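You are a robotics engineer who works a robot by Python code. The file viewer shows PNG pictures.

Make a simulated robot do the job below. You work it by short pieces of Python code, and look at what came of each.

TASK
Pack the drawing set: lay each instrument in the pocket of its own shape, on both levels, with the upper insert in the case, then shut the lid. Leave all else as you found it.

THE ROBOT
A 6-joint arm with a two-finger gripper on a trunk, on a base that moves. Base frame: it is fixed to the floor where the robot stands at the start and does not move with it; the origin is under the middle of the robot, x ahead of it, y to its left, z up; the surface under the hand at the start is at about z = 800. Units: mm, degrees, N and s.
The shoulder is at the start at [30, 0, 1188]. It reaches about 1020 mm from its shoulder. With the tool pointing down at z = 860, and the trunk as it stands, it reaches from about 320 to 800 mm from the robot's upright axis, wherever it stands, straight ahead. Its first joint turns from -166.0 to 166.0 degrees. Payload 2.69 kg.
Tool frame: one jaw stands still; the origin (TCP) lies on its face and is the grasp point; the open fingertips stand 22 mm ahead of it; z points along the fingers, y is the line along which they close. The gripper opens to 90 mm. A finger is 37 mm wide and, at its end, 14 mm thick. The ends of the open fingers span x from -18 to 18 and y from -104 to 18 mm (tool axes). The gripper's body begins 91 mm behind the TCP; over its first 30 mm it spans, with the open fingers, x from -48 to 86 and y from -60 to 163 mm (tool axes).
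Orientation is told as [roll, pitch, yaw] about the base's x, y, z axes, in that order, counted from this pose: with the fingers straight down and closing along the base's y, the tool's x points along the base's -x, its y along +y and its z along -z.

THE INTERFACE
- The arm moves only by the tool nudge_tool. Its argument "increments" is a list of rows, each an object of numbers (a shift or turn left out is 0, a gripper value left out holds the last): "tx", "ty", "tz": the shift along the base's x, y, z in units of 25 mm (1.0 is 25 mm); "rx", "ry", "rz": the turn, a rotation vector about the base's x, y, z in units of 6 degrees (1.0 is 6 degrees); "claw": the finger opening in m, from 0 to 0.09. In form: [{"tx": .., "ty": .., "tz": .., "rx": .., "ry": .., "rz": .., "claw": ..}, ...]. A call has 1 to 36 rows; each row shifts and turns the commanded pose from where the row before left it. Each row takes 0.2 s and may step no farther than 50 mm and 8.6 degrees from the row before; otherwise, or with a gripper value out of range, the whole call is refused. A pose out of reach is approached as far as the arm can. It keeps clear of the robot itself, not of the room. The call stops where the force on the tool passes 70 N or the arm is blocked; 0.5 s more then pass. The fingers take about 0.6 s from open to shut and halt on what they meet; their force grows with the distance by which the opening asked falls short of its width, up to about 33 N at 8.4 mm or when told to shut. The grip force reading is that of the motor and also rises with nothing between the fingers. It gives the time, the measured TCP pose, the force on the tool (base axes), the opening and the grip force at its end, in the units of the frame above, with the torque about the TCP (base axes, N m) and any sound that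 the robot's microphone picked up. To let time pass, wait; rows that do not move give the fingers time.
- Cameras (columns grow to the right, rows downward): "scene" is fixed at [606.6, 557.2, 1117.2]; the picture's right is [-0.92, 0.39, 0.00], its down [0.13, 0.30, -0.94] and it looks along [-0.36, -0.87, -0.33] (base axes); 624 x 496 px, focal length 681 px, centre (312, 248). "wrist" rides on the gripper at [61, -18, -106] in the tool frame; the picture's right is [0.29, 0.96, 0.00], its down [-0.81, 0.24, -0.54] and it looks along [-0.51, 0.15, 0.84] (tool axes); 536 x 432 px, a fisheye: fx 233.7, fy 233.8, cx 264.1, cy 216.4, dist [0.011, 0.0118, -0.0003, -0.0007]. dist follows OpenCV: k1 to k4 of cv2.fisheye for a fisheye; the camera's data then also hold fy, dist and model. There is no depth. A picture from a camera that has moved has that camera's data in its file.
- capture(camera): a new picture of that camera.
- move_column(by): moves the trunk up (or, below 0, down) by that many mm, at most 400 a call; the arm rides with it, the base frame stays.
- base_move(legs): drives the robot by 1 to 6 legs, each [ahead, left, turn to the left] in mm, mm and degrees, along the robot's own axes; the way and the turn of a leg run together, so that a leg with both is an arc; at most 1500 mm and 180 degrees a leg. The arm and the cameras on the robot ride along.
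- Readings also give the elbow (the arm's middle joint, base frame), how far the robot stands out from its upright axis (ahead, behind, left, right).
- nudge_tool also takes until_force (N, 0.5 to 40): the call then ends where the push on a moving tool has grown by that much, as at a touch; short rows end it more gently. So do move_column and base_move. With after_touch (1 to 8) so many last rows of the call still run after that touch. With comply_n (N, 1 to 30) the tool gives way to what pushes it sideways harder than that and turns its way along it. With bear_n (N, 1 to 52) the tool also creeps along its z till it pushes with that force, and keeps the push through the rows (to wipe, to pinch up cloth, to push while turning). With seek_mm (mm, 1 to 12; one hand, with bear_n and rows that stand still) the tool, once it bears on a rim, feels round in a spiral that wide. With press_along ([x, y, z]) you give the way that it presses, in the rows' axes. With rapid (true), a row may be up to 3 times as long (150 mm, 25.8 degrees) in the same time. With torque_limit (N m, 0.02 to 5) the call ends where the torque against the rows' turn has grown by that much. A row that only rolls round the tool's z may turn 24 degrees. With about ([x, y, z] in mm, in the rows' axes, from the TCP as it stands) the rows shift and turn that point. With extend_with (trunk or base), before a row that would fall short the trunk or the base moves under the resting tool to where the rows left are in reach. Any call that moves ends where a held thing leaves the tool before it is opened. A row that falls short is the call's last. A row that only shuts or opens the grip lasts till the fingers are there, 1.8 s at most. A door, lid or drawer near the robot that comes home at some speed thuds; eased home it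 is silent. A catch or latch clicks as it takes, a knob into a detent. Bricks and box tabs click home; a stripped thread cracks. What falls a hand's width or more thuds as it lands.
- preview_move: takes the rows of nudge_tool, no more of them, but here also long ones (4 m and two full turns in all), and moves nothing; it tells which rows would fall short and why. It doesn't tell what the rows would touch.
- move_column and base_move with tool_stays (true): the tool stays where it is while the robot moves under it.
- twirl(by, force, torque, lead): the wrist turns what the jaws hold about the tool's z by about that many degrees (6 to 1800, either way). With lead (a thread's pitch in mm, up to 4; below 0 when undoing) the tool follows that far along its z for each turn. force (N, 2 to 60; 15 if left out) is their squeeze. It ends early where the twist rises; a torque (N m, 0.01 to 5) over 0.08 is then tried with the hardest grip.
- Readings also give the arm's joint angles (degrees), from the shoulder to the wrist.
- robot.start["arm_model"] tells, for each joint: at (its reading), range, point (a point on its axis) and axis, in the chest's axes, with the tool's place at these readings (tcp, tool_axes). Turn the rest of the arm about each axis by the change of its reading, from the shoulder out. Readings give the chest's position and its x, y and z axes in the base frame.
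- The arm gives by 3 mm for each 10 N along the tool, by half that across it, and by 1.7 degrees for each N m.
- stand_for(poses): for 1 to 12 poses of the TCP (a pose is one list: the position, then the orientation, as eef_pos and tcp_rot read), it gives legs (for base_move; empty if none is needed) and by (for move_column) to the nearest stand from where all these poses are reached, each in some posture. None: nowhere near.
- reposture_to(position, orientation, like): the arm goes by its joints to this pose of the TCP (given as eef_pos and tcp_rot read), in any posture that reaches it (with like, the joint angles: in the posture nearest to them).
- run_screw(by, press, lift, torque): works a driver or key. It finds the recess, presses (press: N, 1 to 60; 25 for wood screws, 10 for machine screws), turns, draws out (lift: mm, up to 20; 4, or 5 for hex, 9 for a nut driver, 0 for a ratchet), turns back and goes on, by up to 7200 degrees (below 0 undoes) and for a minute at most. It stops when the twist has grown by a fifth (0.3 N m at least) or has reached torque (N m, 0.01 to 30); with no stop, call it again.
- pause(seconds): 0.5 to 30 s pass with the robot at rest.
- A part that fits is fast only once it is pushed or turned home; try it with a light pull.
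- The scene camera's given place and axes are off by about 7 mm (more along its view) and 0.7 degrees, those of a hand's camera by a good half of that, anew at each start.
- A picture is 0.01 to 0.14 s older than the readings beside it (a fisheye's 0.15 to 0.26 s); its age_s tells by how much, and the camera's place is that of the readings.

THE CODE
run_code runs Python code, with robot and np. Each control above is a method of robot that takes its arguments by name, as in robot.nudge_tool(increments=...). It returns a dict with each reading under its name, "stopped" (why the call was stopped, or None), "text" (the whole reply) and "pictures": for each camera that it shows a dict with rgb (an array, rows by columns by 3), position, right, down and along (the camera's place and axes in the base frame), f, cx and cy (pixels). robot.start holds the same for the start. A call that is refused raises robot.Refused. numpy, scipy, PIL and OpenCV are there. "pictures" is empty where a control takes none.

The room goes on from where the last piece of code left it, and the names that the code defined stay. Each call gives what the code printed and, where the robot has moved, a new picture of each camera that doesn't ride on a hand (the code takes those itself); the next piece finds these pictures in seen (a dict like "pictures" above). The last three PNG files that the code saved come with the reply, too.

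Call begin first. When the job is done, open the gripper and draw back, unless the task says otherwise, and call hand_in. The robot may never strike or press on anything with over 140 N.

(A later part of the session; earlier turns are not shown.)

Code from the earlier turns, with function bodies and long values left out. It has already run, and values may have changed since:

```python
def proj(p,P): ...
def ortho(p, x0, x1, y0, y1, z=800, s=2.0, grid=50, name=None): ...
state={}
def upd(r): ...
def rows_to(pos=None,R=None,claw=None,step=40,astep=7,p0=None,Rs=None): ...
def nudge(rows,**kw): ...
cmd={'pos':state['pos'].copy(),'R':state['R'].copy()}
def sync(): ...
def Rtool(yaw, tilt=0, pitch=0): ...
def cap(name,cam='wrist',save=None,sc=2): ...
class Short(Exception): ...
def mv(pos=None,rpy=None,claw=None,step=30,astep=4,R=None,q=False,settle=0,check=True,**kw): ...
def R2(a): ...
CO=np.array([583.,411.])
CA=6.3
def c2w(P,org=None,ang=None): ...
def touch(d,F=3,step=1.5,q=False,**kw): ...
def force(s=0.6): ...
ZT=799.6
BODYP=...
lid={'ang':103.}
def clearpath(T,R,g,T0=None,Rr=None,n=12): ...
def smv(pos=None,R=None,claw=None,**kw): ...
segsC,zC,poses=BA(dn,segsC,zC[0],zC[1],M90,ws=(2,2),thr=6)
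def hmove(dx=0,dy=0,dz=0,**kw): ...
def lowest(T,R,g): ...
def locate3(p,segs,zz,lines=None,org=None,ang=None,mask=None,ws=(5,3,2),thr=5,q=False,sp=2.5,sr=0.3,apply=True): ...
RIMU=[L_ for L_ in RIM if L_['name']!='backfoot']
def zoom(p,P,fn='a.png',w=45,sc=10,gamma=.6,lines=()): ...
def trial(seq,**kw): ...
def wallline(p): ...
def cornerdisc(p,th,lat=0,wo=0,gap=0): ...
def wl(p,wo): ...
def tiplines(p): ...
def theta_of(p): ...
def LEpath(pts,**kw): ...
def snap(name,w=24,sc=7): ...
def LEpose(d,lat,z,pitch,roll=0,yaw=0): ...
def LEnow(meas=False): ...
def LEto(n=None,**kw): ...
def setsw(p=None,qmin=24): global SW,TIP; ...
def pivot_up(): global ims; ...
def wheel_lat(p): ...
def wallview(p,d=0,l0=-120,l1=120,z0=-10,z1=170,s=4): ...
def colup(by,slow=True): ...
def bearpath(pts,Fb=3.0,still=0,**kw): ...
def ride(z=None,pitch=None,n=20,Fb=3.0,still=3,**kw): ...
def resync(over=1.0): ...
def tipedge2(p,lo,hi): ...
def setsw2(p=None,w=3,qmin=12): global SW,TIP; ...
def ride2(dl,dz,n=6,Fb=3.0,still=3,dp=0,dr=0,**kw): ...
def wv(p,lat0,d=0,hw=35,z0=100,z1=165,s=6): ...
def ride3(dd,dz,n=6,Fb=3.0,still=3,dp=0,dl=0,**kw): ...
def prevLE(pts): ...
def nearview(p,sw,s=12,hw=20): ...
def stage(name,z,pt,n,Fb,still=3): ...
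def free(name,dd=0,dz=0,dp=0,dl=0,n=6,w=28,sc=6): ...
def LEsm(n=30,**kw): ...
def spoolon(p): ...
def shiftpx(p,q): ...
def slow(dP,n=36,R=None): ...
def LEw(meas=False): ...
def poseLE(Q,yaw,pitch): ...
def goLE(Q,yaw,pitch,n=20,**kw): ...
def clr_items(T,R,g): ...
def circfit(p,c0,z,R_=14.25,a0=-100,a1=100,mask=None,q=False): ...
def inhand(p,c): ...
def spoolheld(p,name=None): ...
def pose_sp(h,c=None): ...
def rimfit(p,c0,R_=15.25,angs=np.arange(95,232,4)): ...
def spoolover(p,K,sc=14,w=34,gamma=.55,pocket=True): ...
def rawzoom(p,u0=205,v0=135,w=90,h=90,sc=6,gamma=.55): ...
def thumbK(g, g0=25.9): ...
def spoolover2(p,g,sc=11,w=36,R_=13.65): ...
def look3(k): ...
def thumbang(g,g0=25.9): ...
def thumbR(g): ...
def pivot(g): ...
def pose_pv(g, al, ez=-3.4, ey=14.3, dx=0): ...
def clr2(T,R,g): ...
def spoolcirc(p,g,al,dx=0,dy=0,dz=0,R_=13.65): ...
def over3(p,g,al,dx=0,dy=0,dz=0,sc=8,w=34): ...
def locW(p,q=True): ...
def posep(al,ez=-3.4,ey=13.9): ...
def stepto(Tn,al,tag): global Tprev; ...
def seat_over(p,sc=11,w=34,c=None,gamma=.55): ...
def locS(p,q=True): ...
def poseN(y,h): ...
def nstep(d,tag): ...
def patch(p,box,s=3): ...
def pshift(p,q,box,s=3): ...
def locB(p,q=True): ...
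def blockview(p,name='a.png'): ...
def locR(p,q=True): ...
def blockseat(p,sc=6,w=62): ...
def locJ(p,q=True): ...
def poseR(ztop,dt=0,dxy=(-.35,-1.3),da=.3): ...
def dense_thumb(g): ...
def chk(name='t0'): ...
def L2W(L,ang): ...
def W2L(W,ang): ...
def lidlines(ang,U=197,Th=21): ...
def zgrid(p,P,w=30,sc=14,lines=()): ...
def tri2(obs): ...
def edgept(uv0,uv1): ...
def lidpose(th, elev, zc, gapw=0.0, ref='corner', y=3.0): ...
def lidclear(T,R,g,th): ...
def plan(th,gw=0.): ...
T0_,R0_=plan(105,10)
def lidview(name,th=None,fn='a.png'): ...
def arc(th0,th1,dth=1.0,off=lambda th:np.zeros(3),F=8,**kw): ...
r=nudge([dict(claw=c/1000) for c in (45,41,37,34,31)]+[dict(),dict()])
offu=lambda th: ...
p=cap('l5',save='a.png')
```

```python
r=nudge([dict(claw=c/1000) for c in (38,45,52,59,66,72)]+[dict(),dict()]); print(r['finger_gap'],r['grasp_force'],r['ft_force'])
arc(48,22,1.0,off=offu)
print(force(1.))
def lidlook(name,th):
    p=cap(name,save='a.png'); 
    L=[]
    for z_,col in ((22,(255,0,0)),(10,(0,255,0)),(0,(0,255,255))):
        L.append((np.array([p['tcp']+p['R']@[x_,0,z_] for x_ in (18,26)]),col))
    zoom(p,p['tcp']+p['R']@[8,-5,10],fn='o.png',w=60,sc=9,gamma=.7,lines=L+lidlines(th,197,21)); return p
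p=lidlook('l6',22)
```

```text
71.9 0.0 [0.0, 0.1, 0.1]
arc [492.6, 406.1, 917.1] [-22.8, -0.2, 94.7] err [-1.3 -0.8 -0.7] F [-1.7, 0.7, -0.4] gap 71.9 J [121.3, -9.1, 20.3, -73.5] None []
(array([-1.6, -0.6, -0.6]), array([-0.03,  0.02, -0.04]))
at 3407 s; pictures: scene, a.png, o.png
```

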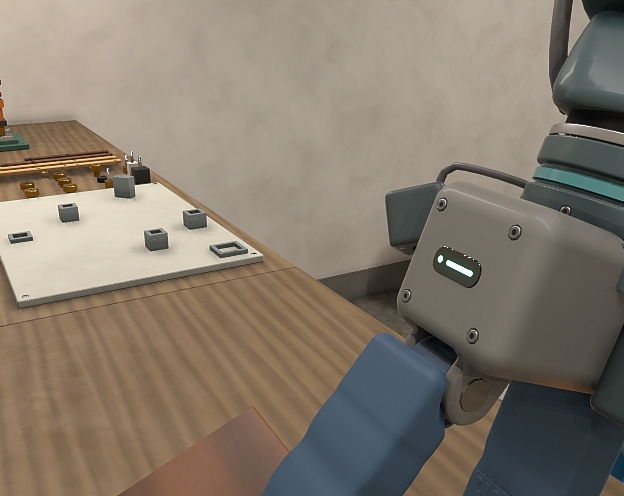

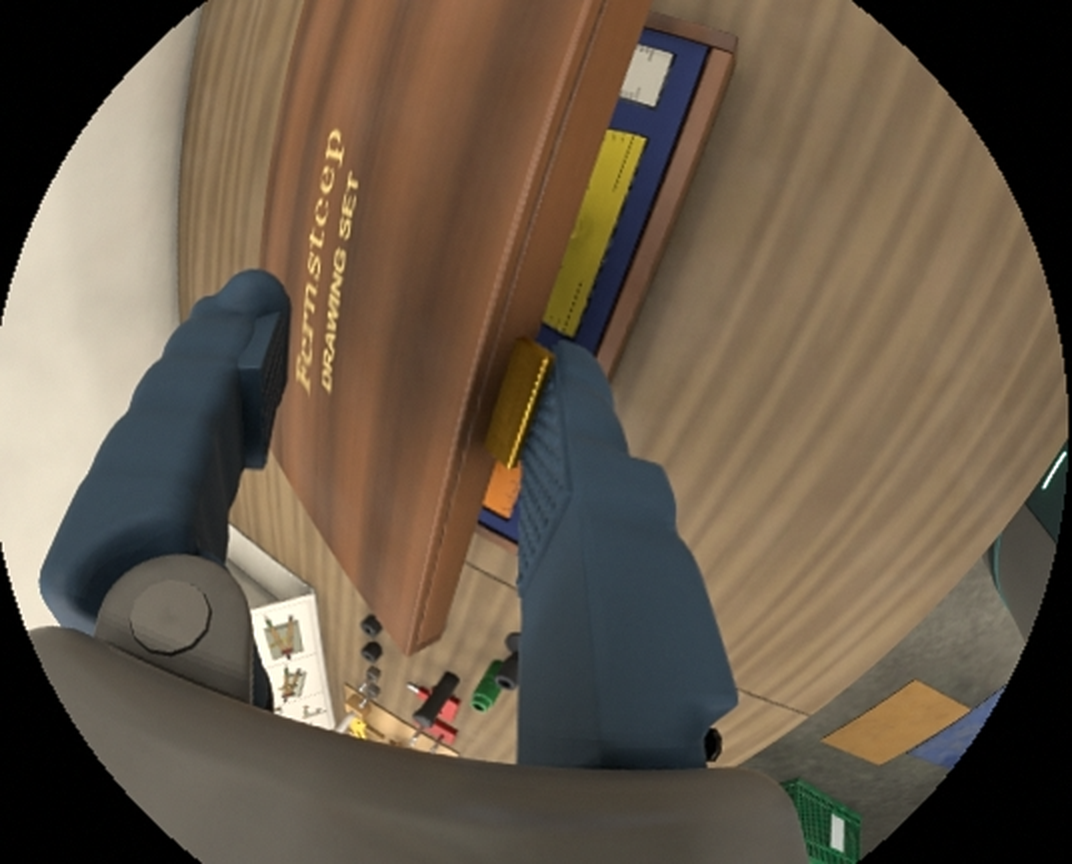

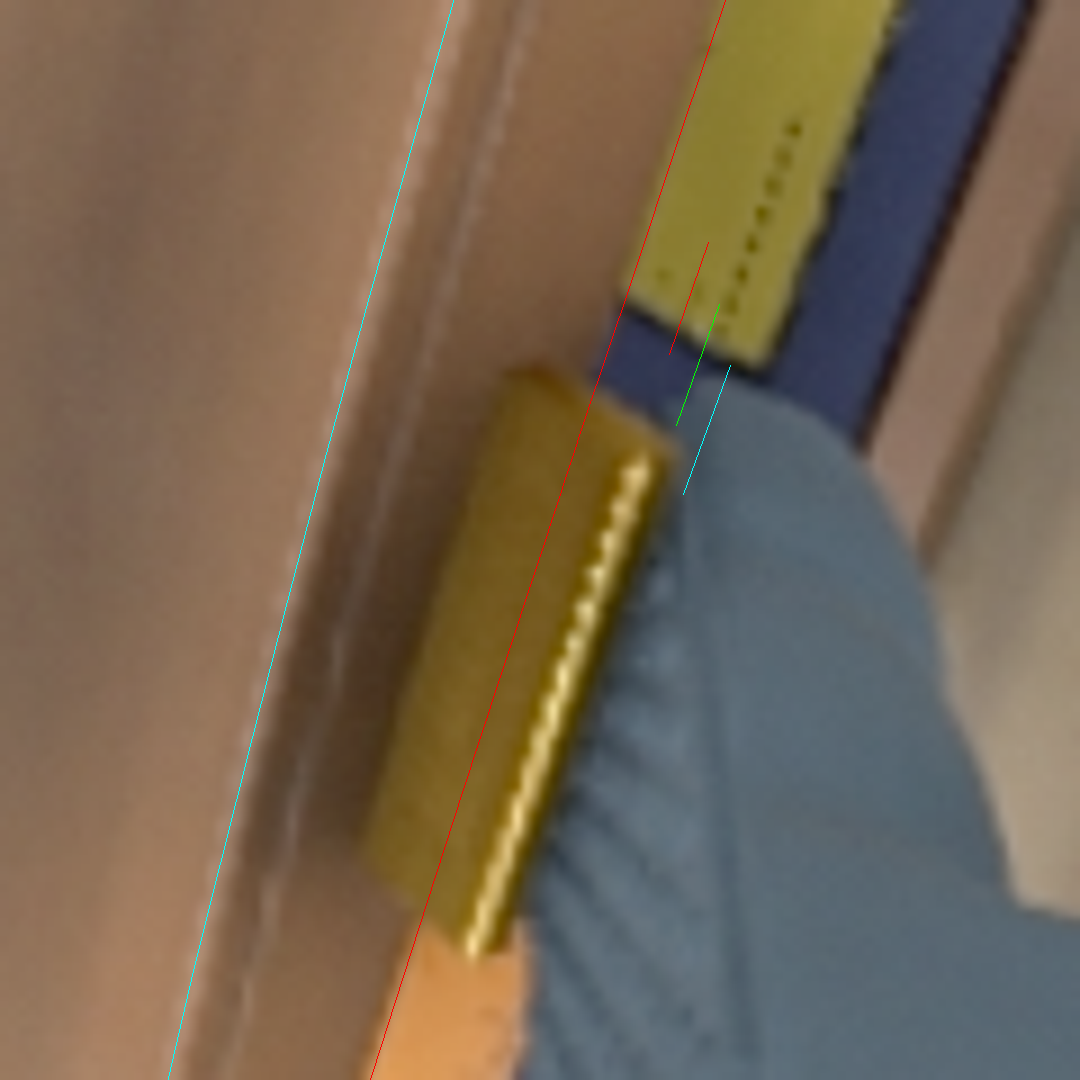

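```python
def tabz(p):
    f=p['rgb'].astype(float); gold=((f[...,0]-f[...,2])/(f.sum(-1)+20)>0.33)&(f[...,1]>0.6*f[...,0])
    out=[]
    for x_ in (-8,0,8):
        zs=np.arange(-25,30,.5); uv=proj(p,np.array([p['tcp']+p['R']@[x_,-.5,z_] for z_ in zs])).round().astype(int); g=gold[uv[:,1],uv[:,0]]
        out.append(zs[np.argmax(g)] if g.any() else None)
    return out
print(tabz(p))
offu2=lambda th:offu(th)+np.r_[R2(CA)@[np.interp(th,[12,22],[1.2,0]),0],0]
arc(22,9,.8,off=offu2,F=6)
print(force(1.))
p=lidlook('l7',9); print(tabz(p))
```

```text
[np.float64(5.5), np.float64(6.0), np.float64(4.5)]
arc [479.3, 406.9, 875.4] [-22.8, -0.2, 94.7] err [-0.1  1.2 -0.9] F [-1.8, 0.6, -0.8] gap 71.9 J [125.5, -14.3, 13.4, -67.9] None []
(array([-2.4,  1.2,  0. ]), array([0.04, 0.01, 0.03]))
[np.float64(7.5), np.float64(7.0), np.float64(5.5)]
at 3412 s; pictures: scene, a.png, o.png
```

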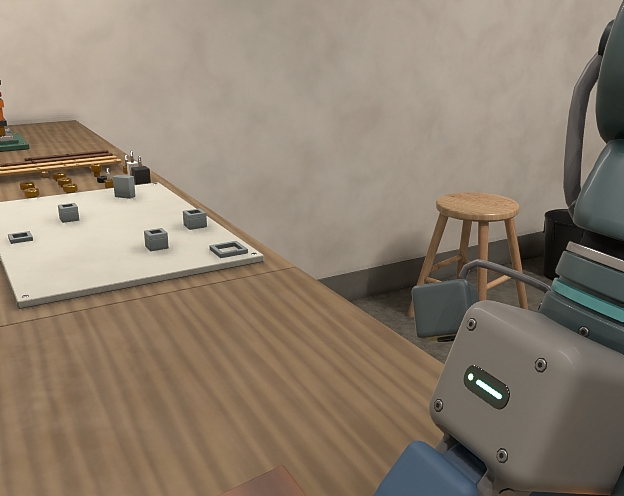

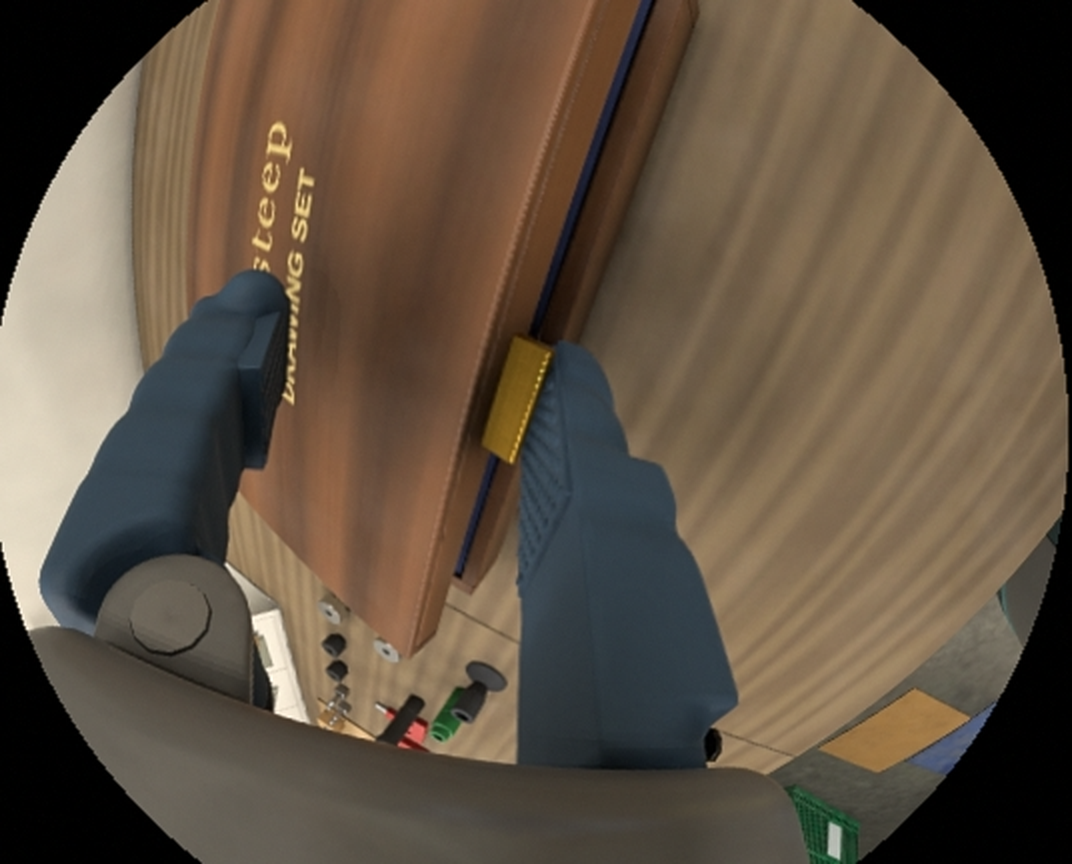

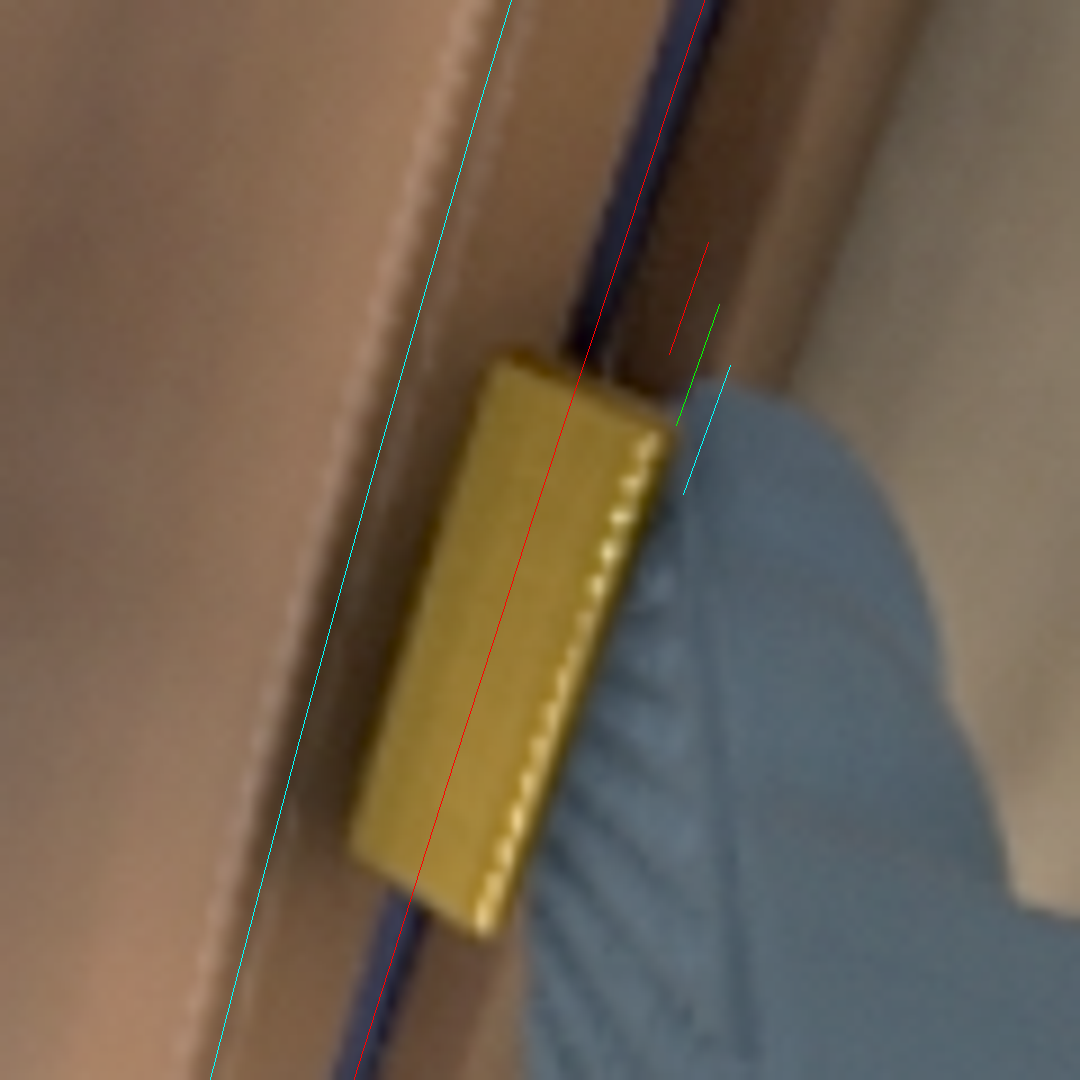

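```python
T,R=plan(0); print([lidclear(T,R,g,0)[1] for g in (72,80,88)],lowest(T,R,72),(BODYP@R.T+T)[:,2].min())
r=nudge([dict(claw=c/1000) for c in (78,84)]+[dict(),dict()])
arc(9,0,.35,off=offu2,F=5)
print(force(1.))
p=lidlook('l8',0); print(tabz(p))
```

```text
[np.float64(14.4), np.float64(20.5), np.float64(26.5)] (np.float64(819.142696252816), np.float64(866.9030404007802)) 864.94080654804
arc [473.0, 405.5, 843.8] [-23.2, -0.4, 94.7] err [-2.1  0.1 -1.1] F [-1.4, 0.8, -0.4] gap 84.0 J [127.4, -22.9, 8.2, -59.1] None []
(array([-0.2,  0. , -0.3]), array([-0.01,  0.  ,  0.  ]))
[np.float64(7.5), np.float64(7.0), np.float64(5.5)]
at 3420 s; pictures: scene, a.png, o.png
```

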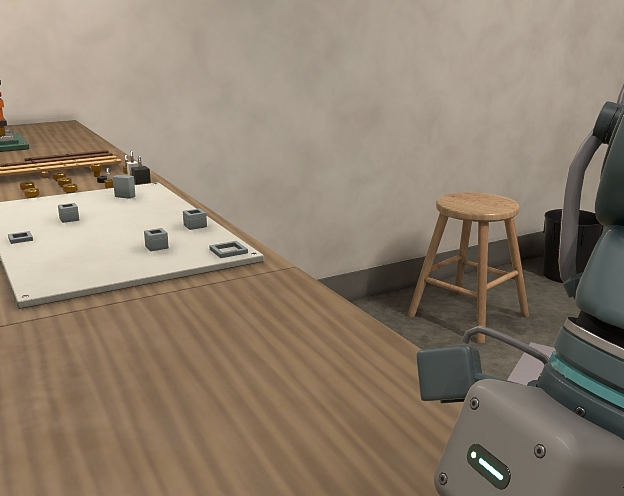

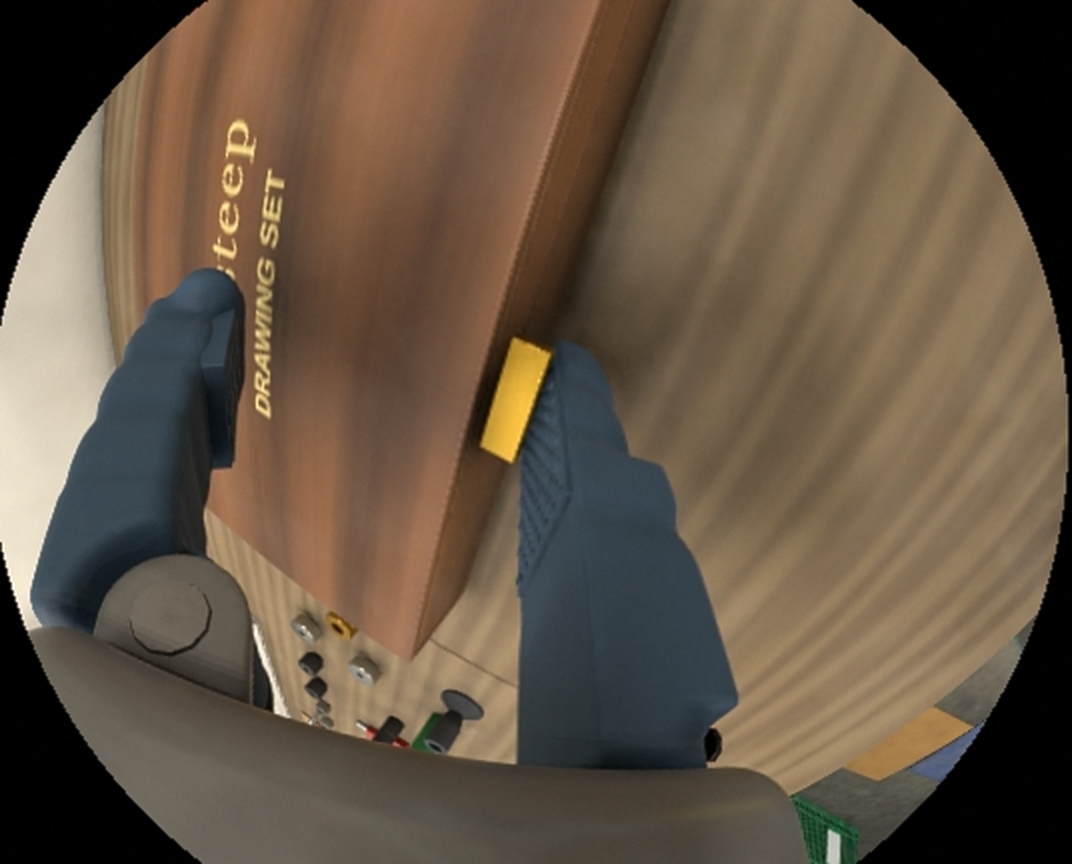

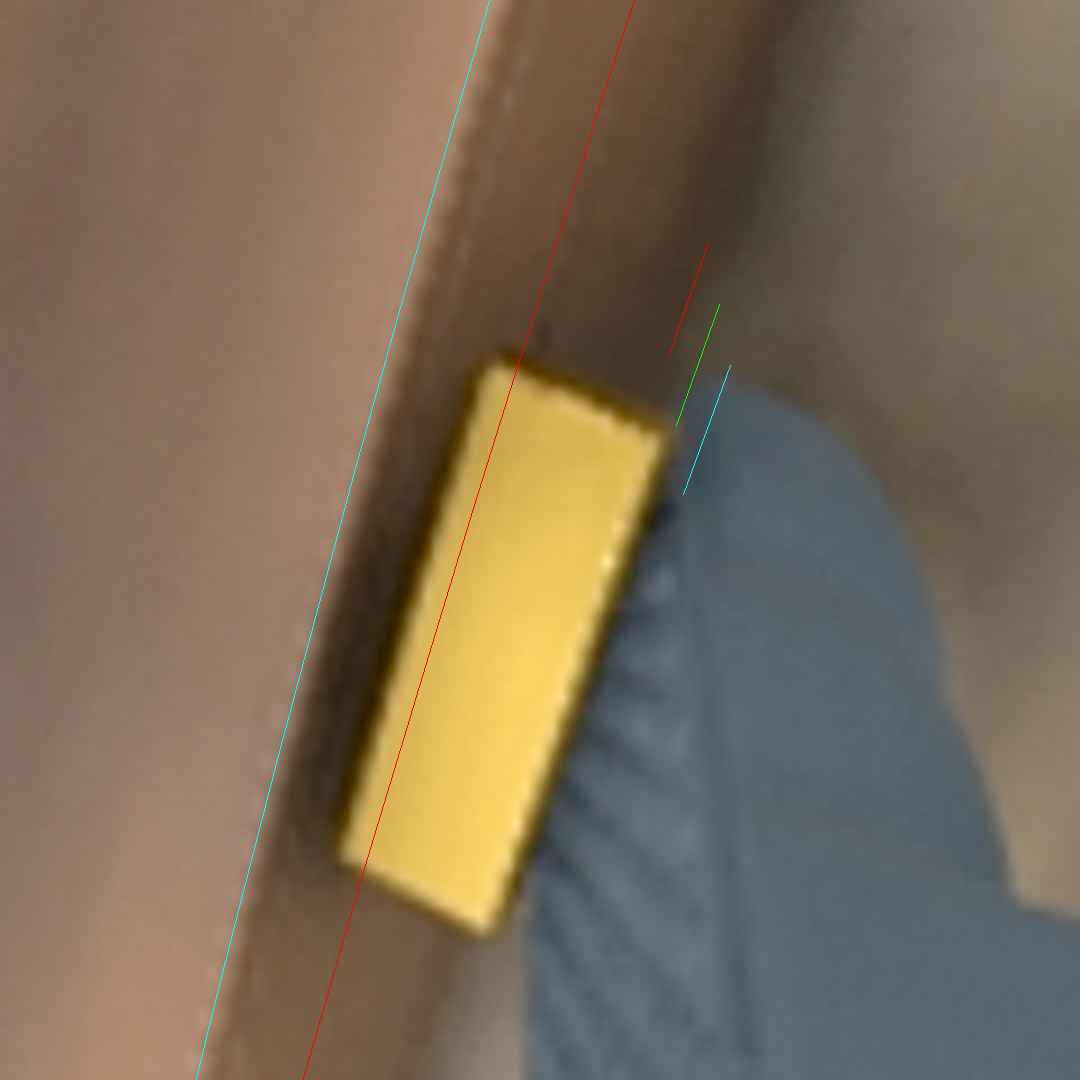

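```python
def snd(r): return [v for k,v in r.items() if 'sound' in k or 'hear' in k]
r=touch([0,0,-5],5,.7); print(snd(r))
p=lidlook('l9',0); print(tabz(p))
r=touch(np.r_[R2(CA)@[-13,0],0],5,1.0); print(snd(r))
r=mv(cmd['pos']+np.r_[R2(CA)@[-4,0],55],step=5,settle=2); print(r['text'][-300:])
p=cap('l10',save='b.png')
```

```text
touch [475.4, 404.2, 838.7] [-23.2, -0.4, 94.7] F [0.0, 0.0, -0.2] gap 84.0 stopped 
[]
[np.float64(9.5), np.float64(9.0), np.float64(9.0)]
touch [461.4, 403.3, 838.8] [-23.2, -0.4, 94.7] F [-0.7, 0.2, -0.5] gap 84.0 stopped 
[]
t 3428.3 pos [459.6, 403.2, 897.0] rot [-23.2, -0.4, 94.7] err [ 1.4 -0.8  2.1] [ 0.4 -0.2  0. ] F [0.6, -0.1, -0.2] gap 84.0 grip 0.1 J [-13.1, 15.0, -68.8] stopped None 
the tool's z of: [240.0, -100.0]
trunk travel left (down, up): [-74.0, 466.0]
robot x, y, heading: [-53.4, 297.5, -0.7]
stands out: [607.0, 270.0, 270.0, 270.0]
chest position: [-51.7, 298.4, 1004.8]
chest axes: [[1.0, -0.0078, -0.0022], [0.0078, 1.0, -0.0005], [0.0022, 0.0004, 1.0]]
stops so far: 1
at 3428 s; pictures: scene, a.png, o.png, b.png
```

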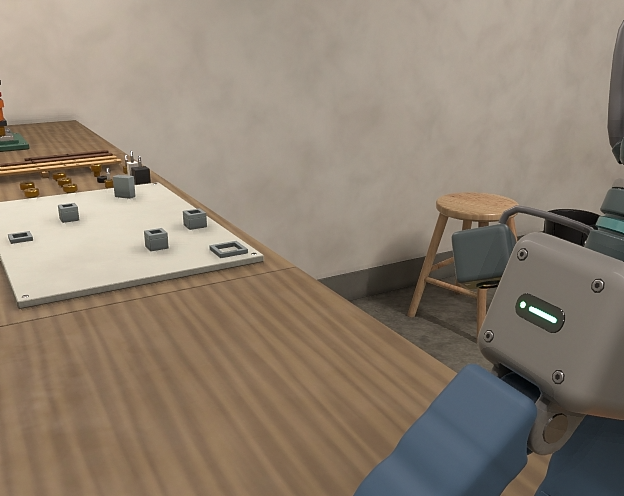

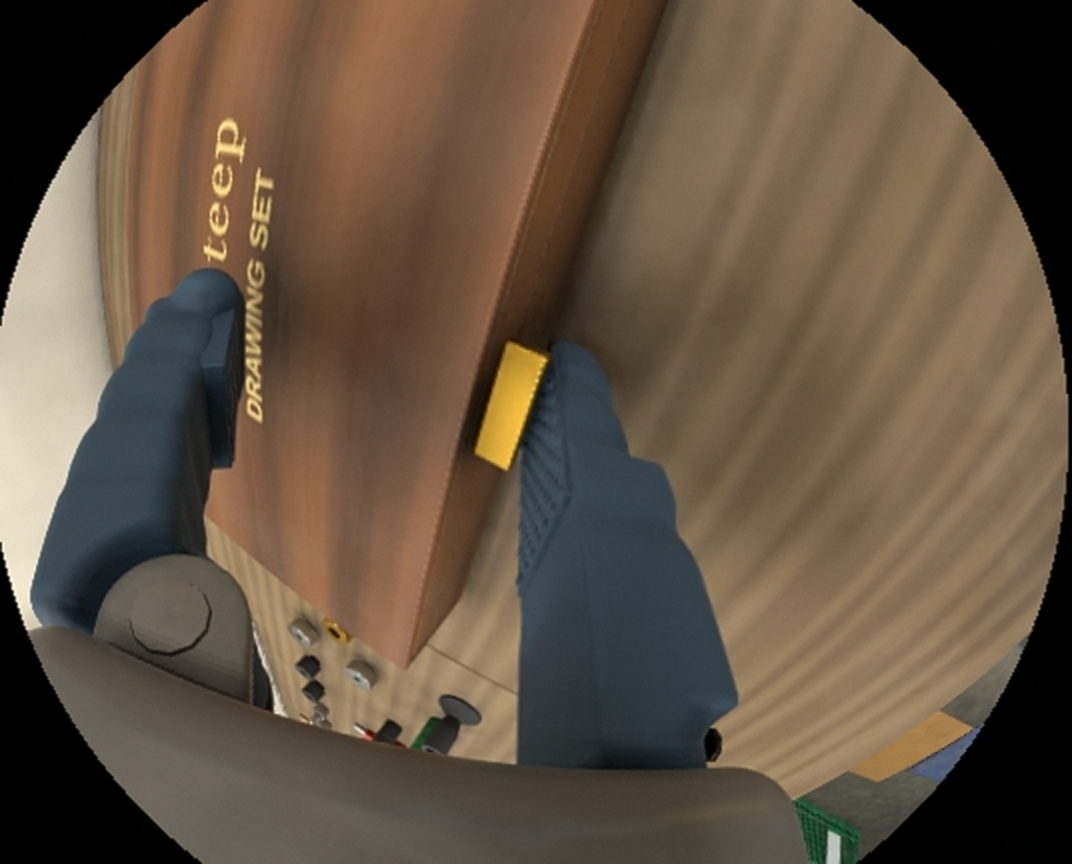

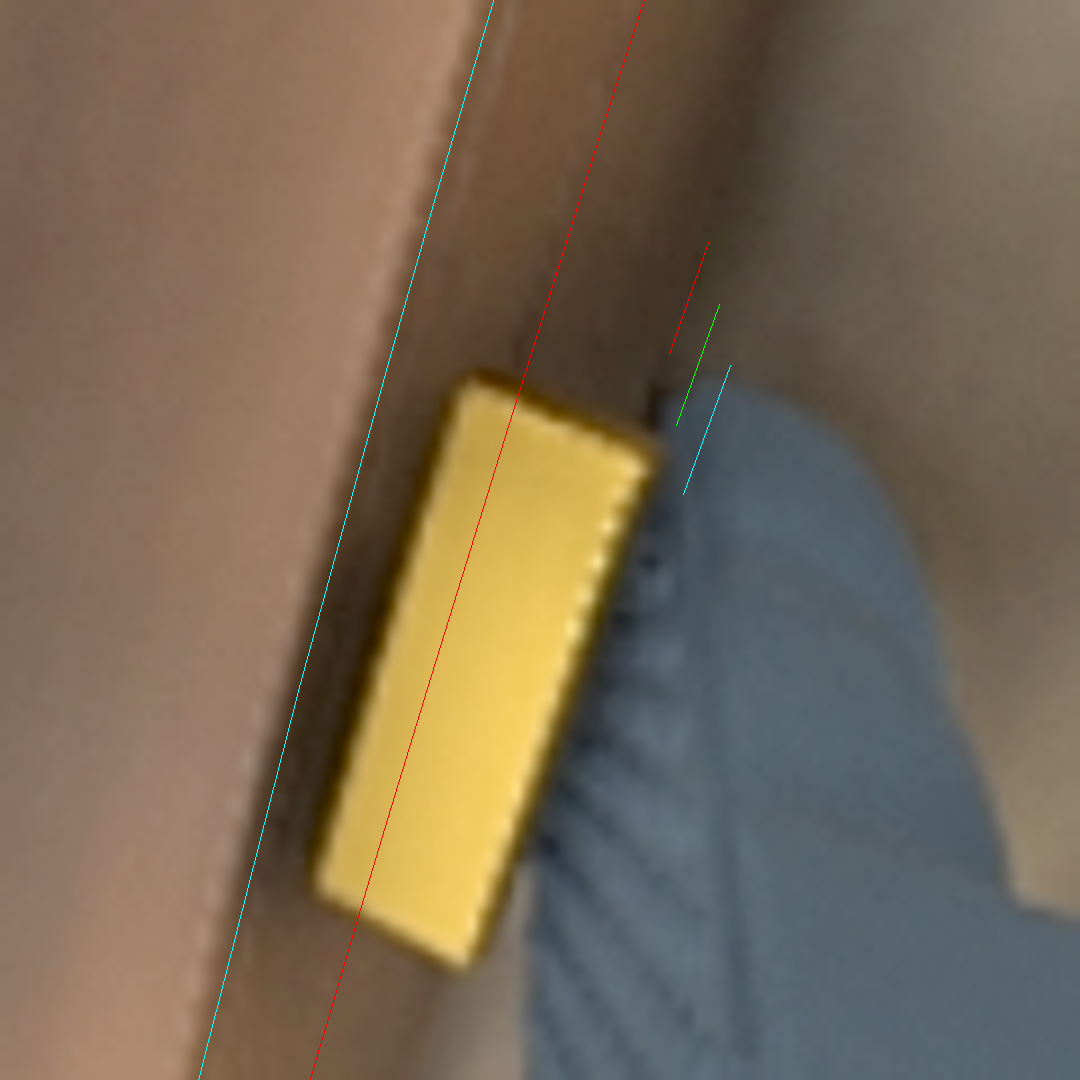

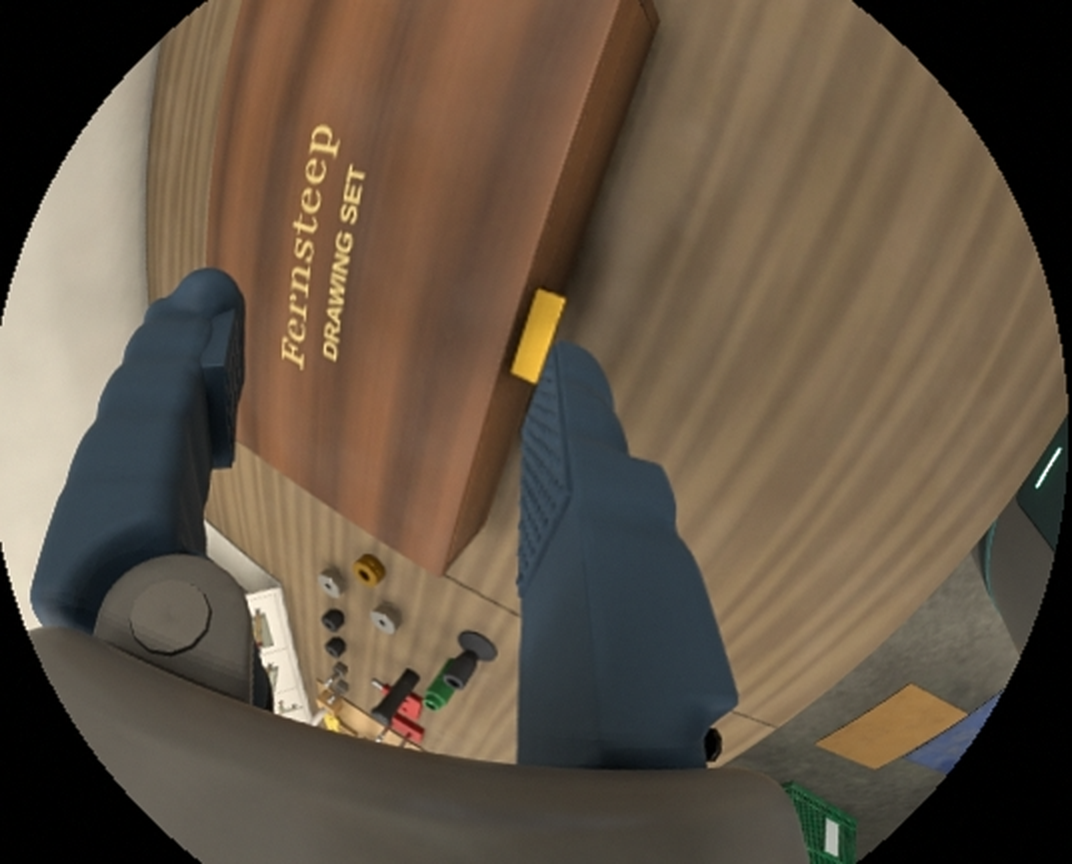

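```python
lid['ang']=0.
smv(cmd['pos']+[0,0,35],Rtool(CA+90,-5),settle=0,q=True)
smv(cmd['pos'],Rtool(CA,0,-5),settle=0)
xy=c2w((-140,-55),CO,CA); T=np.r_[xy,852.]; R=Rtool(CA,0,-8)
print(clearpath(T,R,84),lowest(T,R,84))
smv(np.r_[xy,930.],R,settle=0,q=True); smv(T,R,settle=2,step=12)
p=cap('z0',save='a.png')
zoom(p,L2W([197,-40,0],0)[0],fn='o.png',w=130,sc=4,gamma=.55)
```

```text
t 3434.6 pos [459.7, 403.7, 929.0] rot [-0.2, -4.9, 4.4] err [ 1.5 -0.3 -0.9] [-0.2  0.1 -0.3] F [1.0, -0.3, -0.5] gap 84.0 grip 0.0 J [-1.3, 44.4, 9.4] stopped None 
({}, {'lid': 6.6}) (np.float64(827.6394001199243), np.float64(845.0012094359771))
t 3437.3 pos [450.5, 344.4, 851.6] rot [0.0, -8.2, 4.4] err [-0.9 -0.9 -0.4] [ 0.  -0.2 -0.3] F [-0.5, 0.1, 0.6] gap 84.0 grip 0.2 J [-0.5, 27.7, 1.6] stopped None
at 3437 s; pictures: scene, a.png, o.png
```

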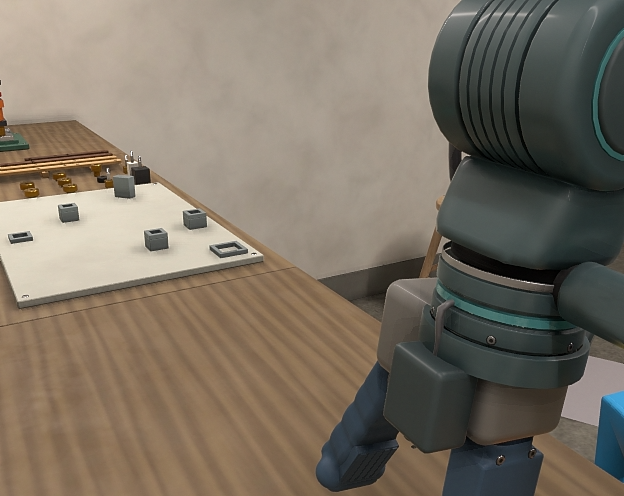

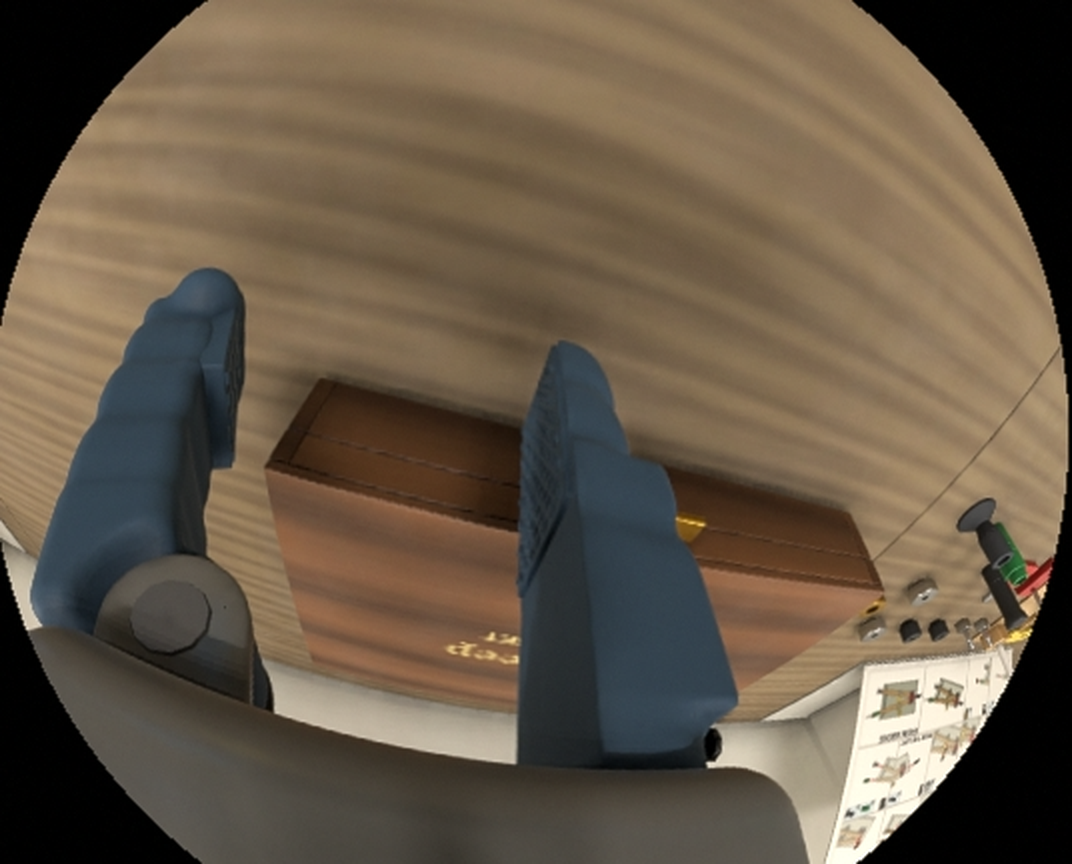

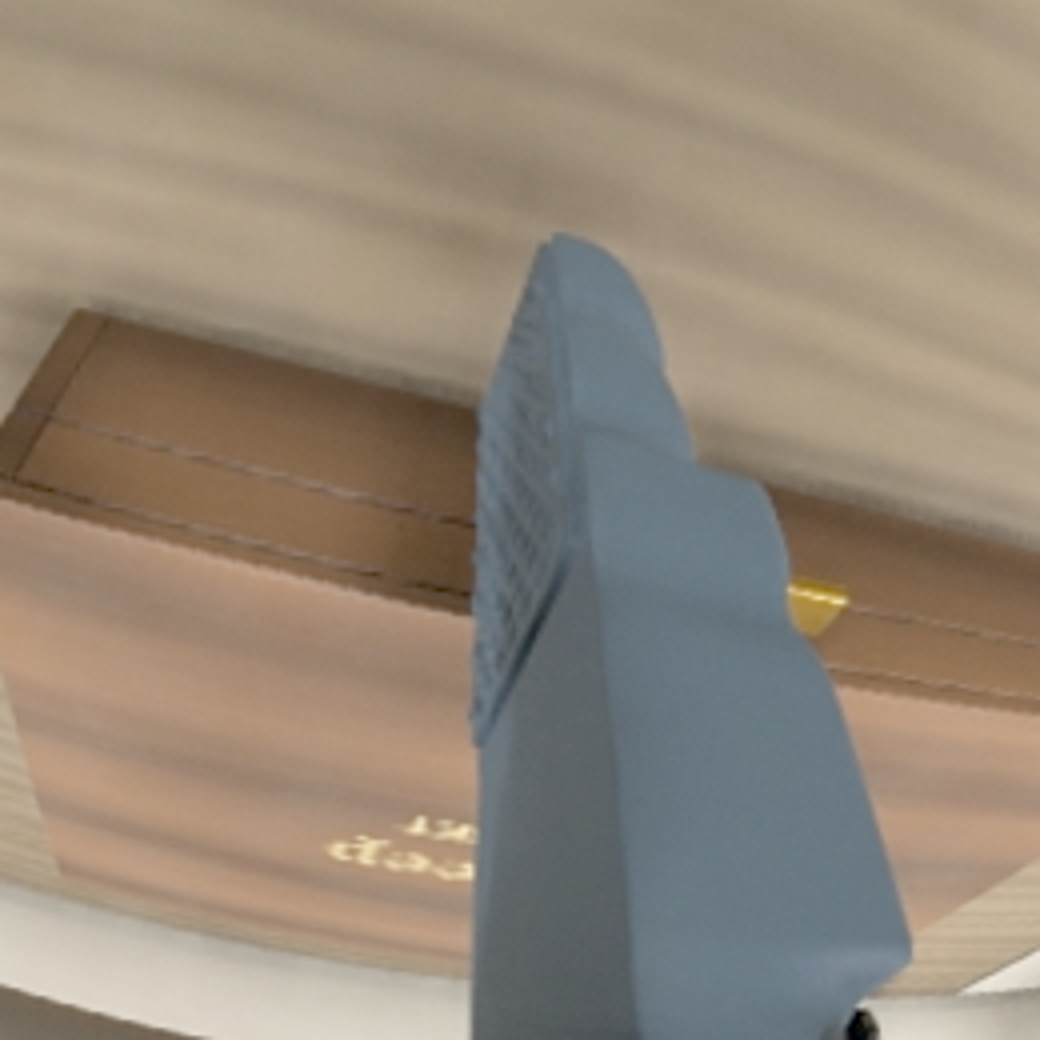

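```python
smv(cmd['pos']+[-10,0,90],Rtool(CA,0,0),settle=0,q=True)
r=upd(robot.move_column(by=150)); sync(); print(r['stopped'],r['eef_pos'])
smv(np.array([470,200,1080.]),Rtool(CA,0,0),claw=90,settle=2)
p=cap('z1',save='a.png')
ortho(p,230,900,-260,720,ZT,1.1,100,'o.png')
print(state['r']['finger_gap'], state['r']['ft_force'])
```

```text
None [439.1, 345.2, 1092.0]
t 3443.9 pos [470.6, 200.7, 1082.5] rot [0.2, -0.2, 4.5] err [0.6 0.7 2.5] [ 0.2 -0.2 -0.2] F [0.8, -0.4, -0.4] gap 90.1 grip 0.2 J [0.3, 51.9, -16.0] stopped None 
90.1 [0.8, -0.4, -0.4]
at 3444 s; pictures: scene, a.png, o.png
```

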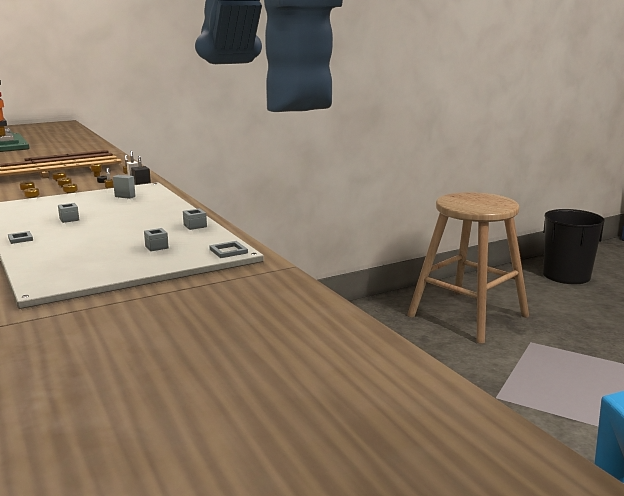

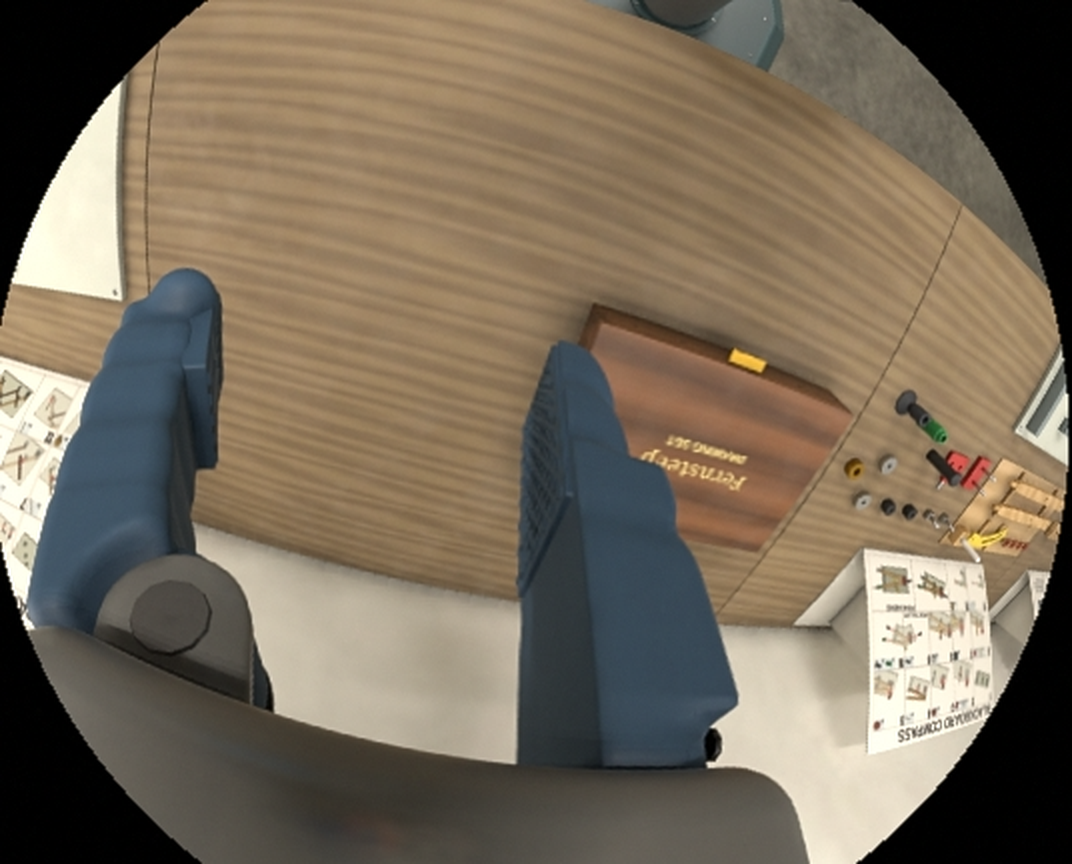

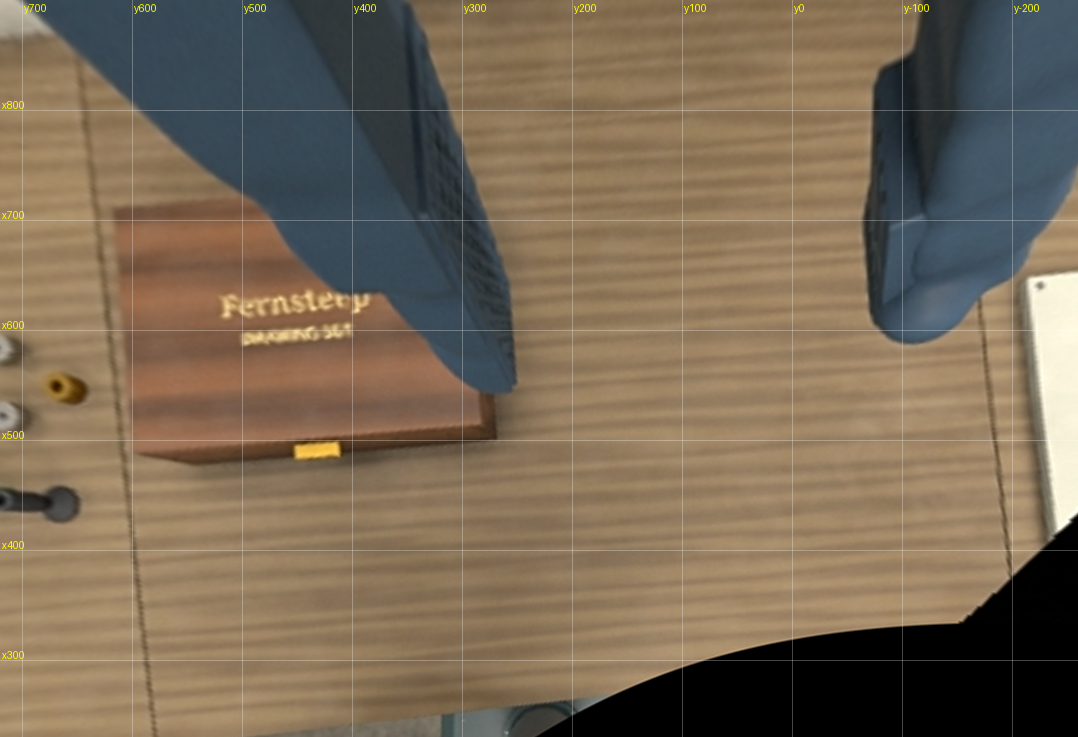

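Request:
hand_in()

```text
Handed in.
```

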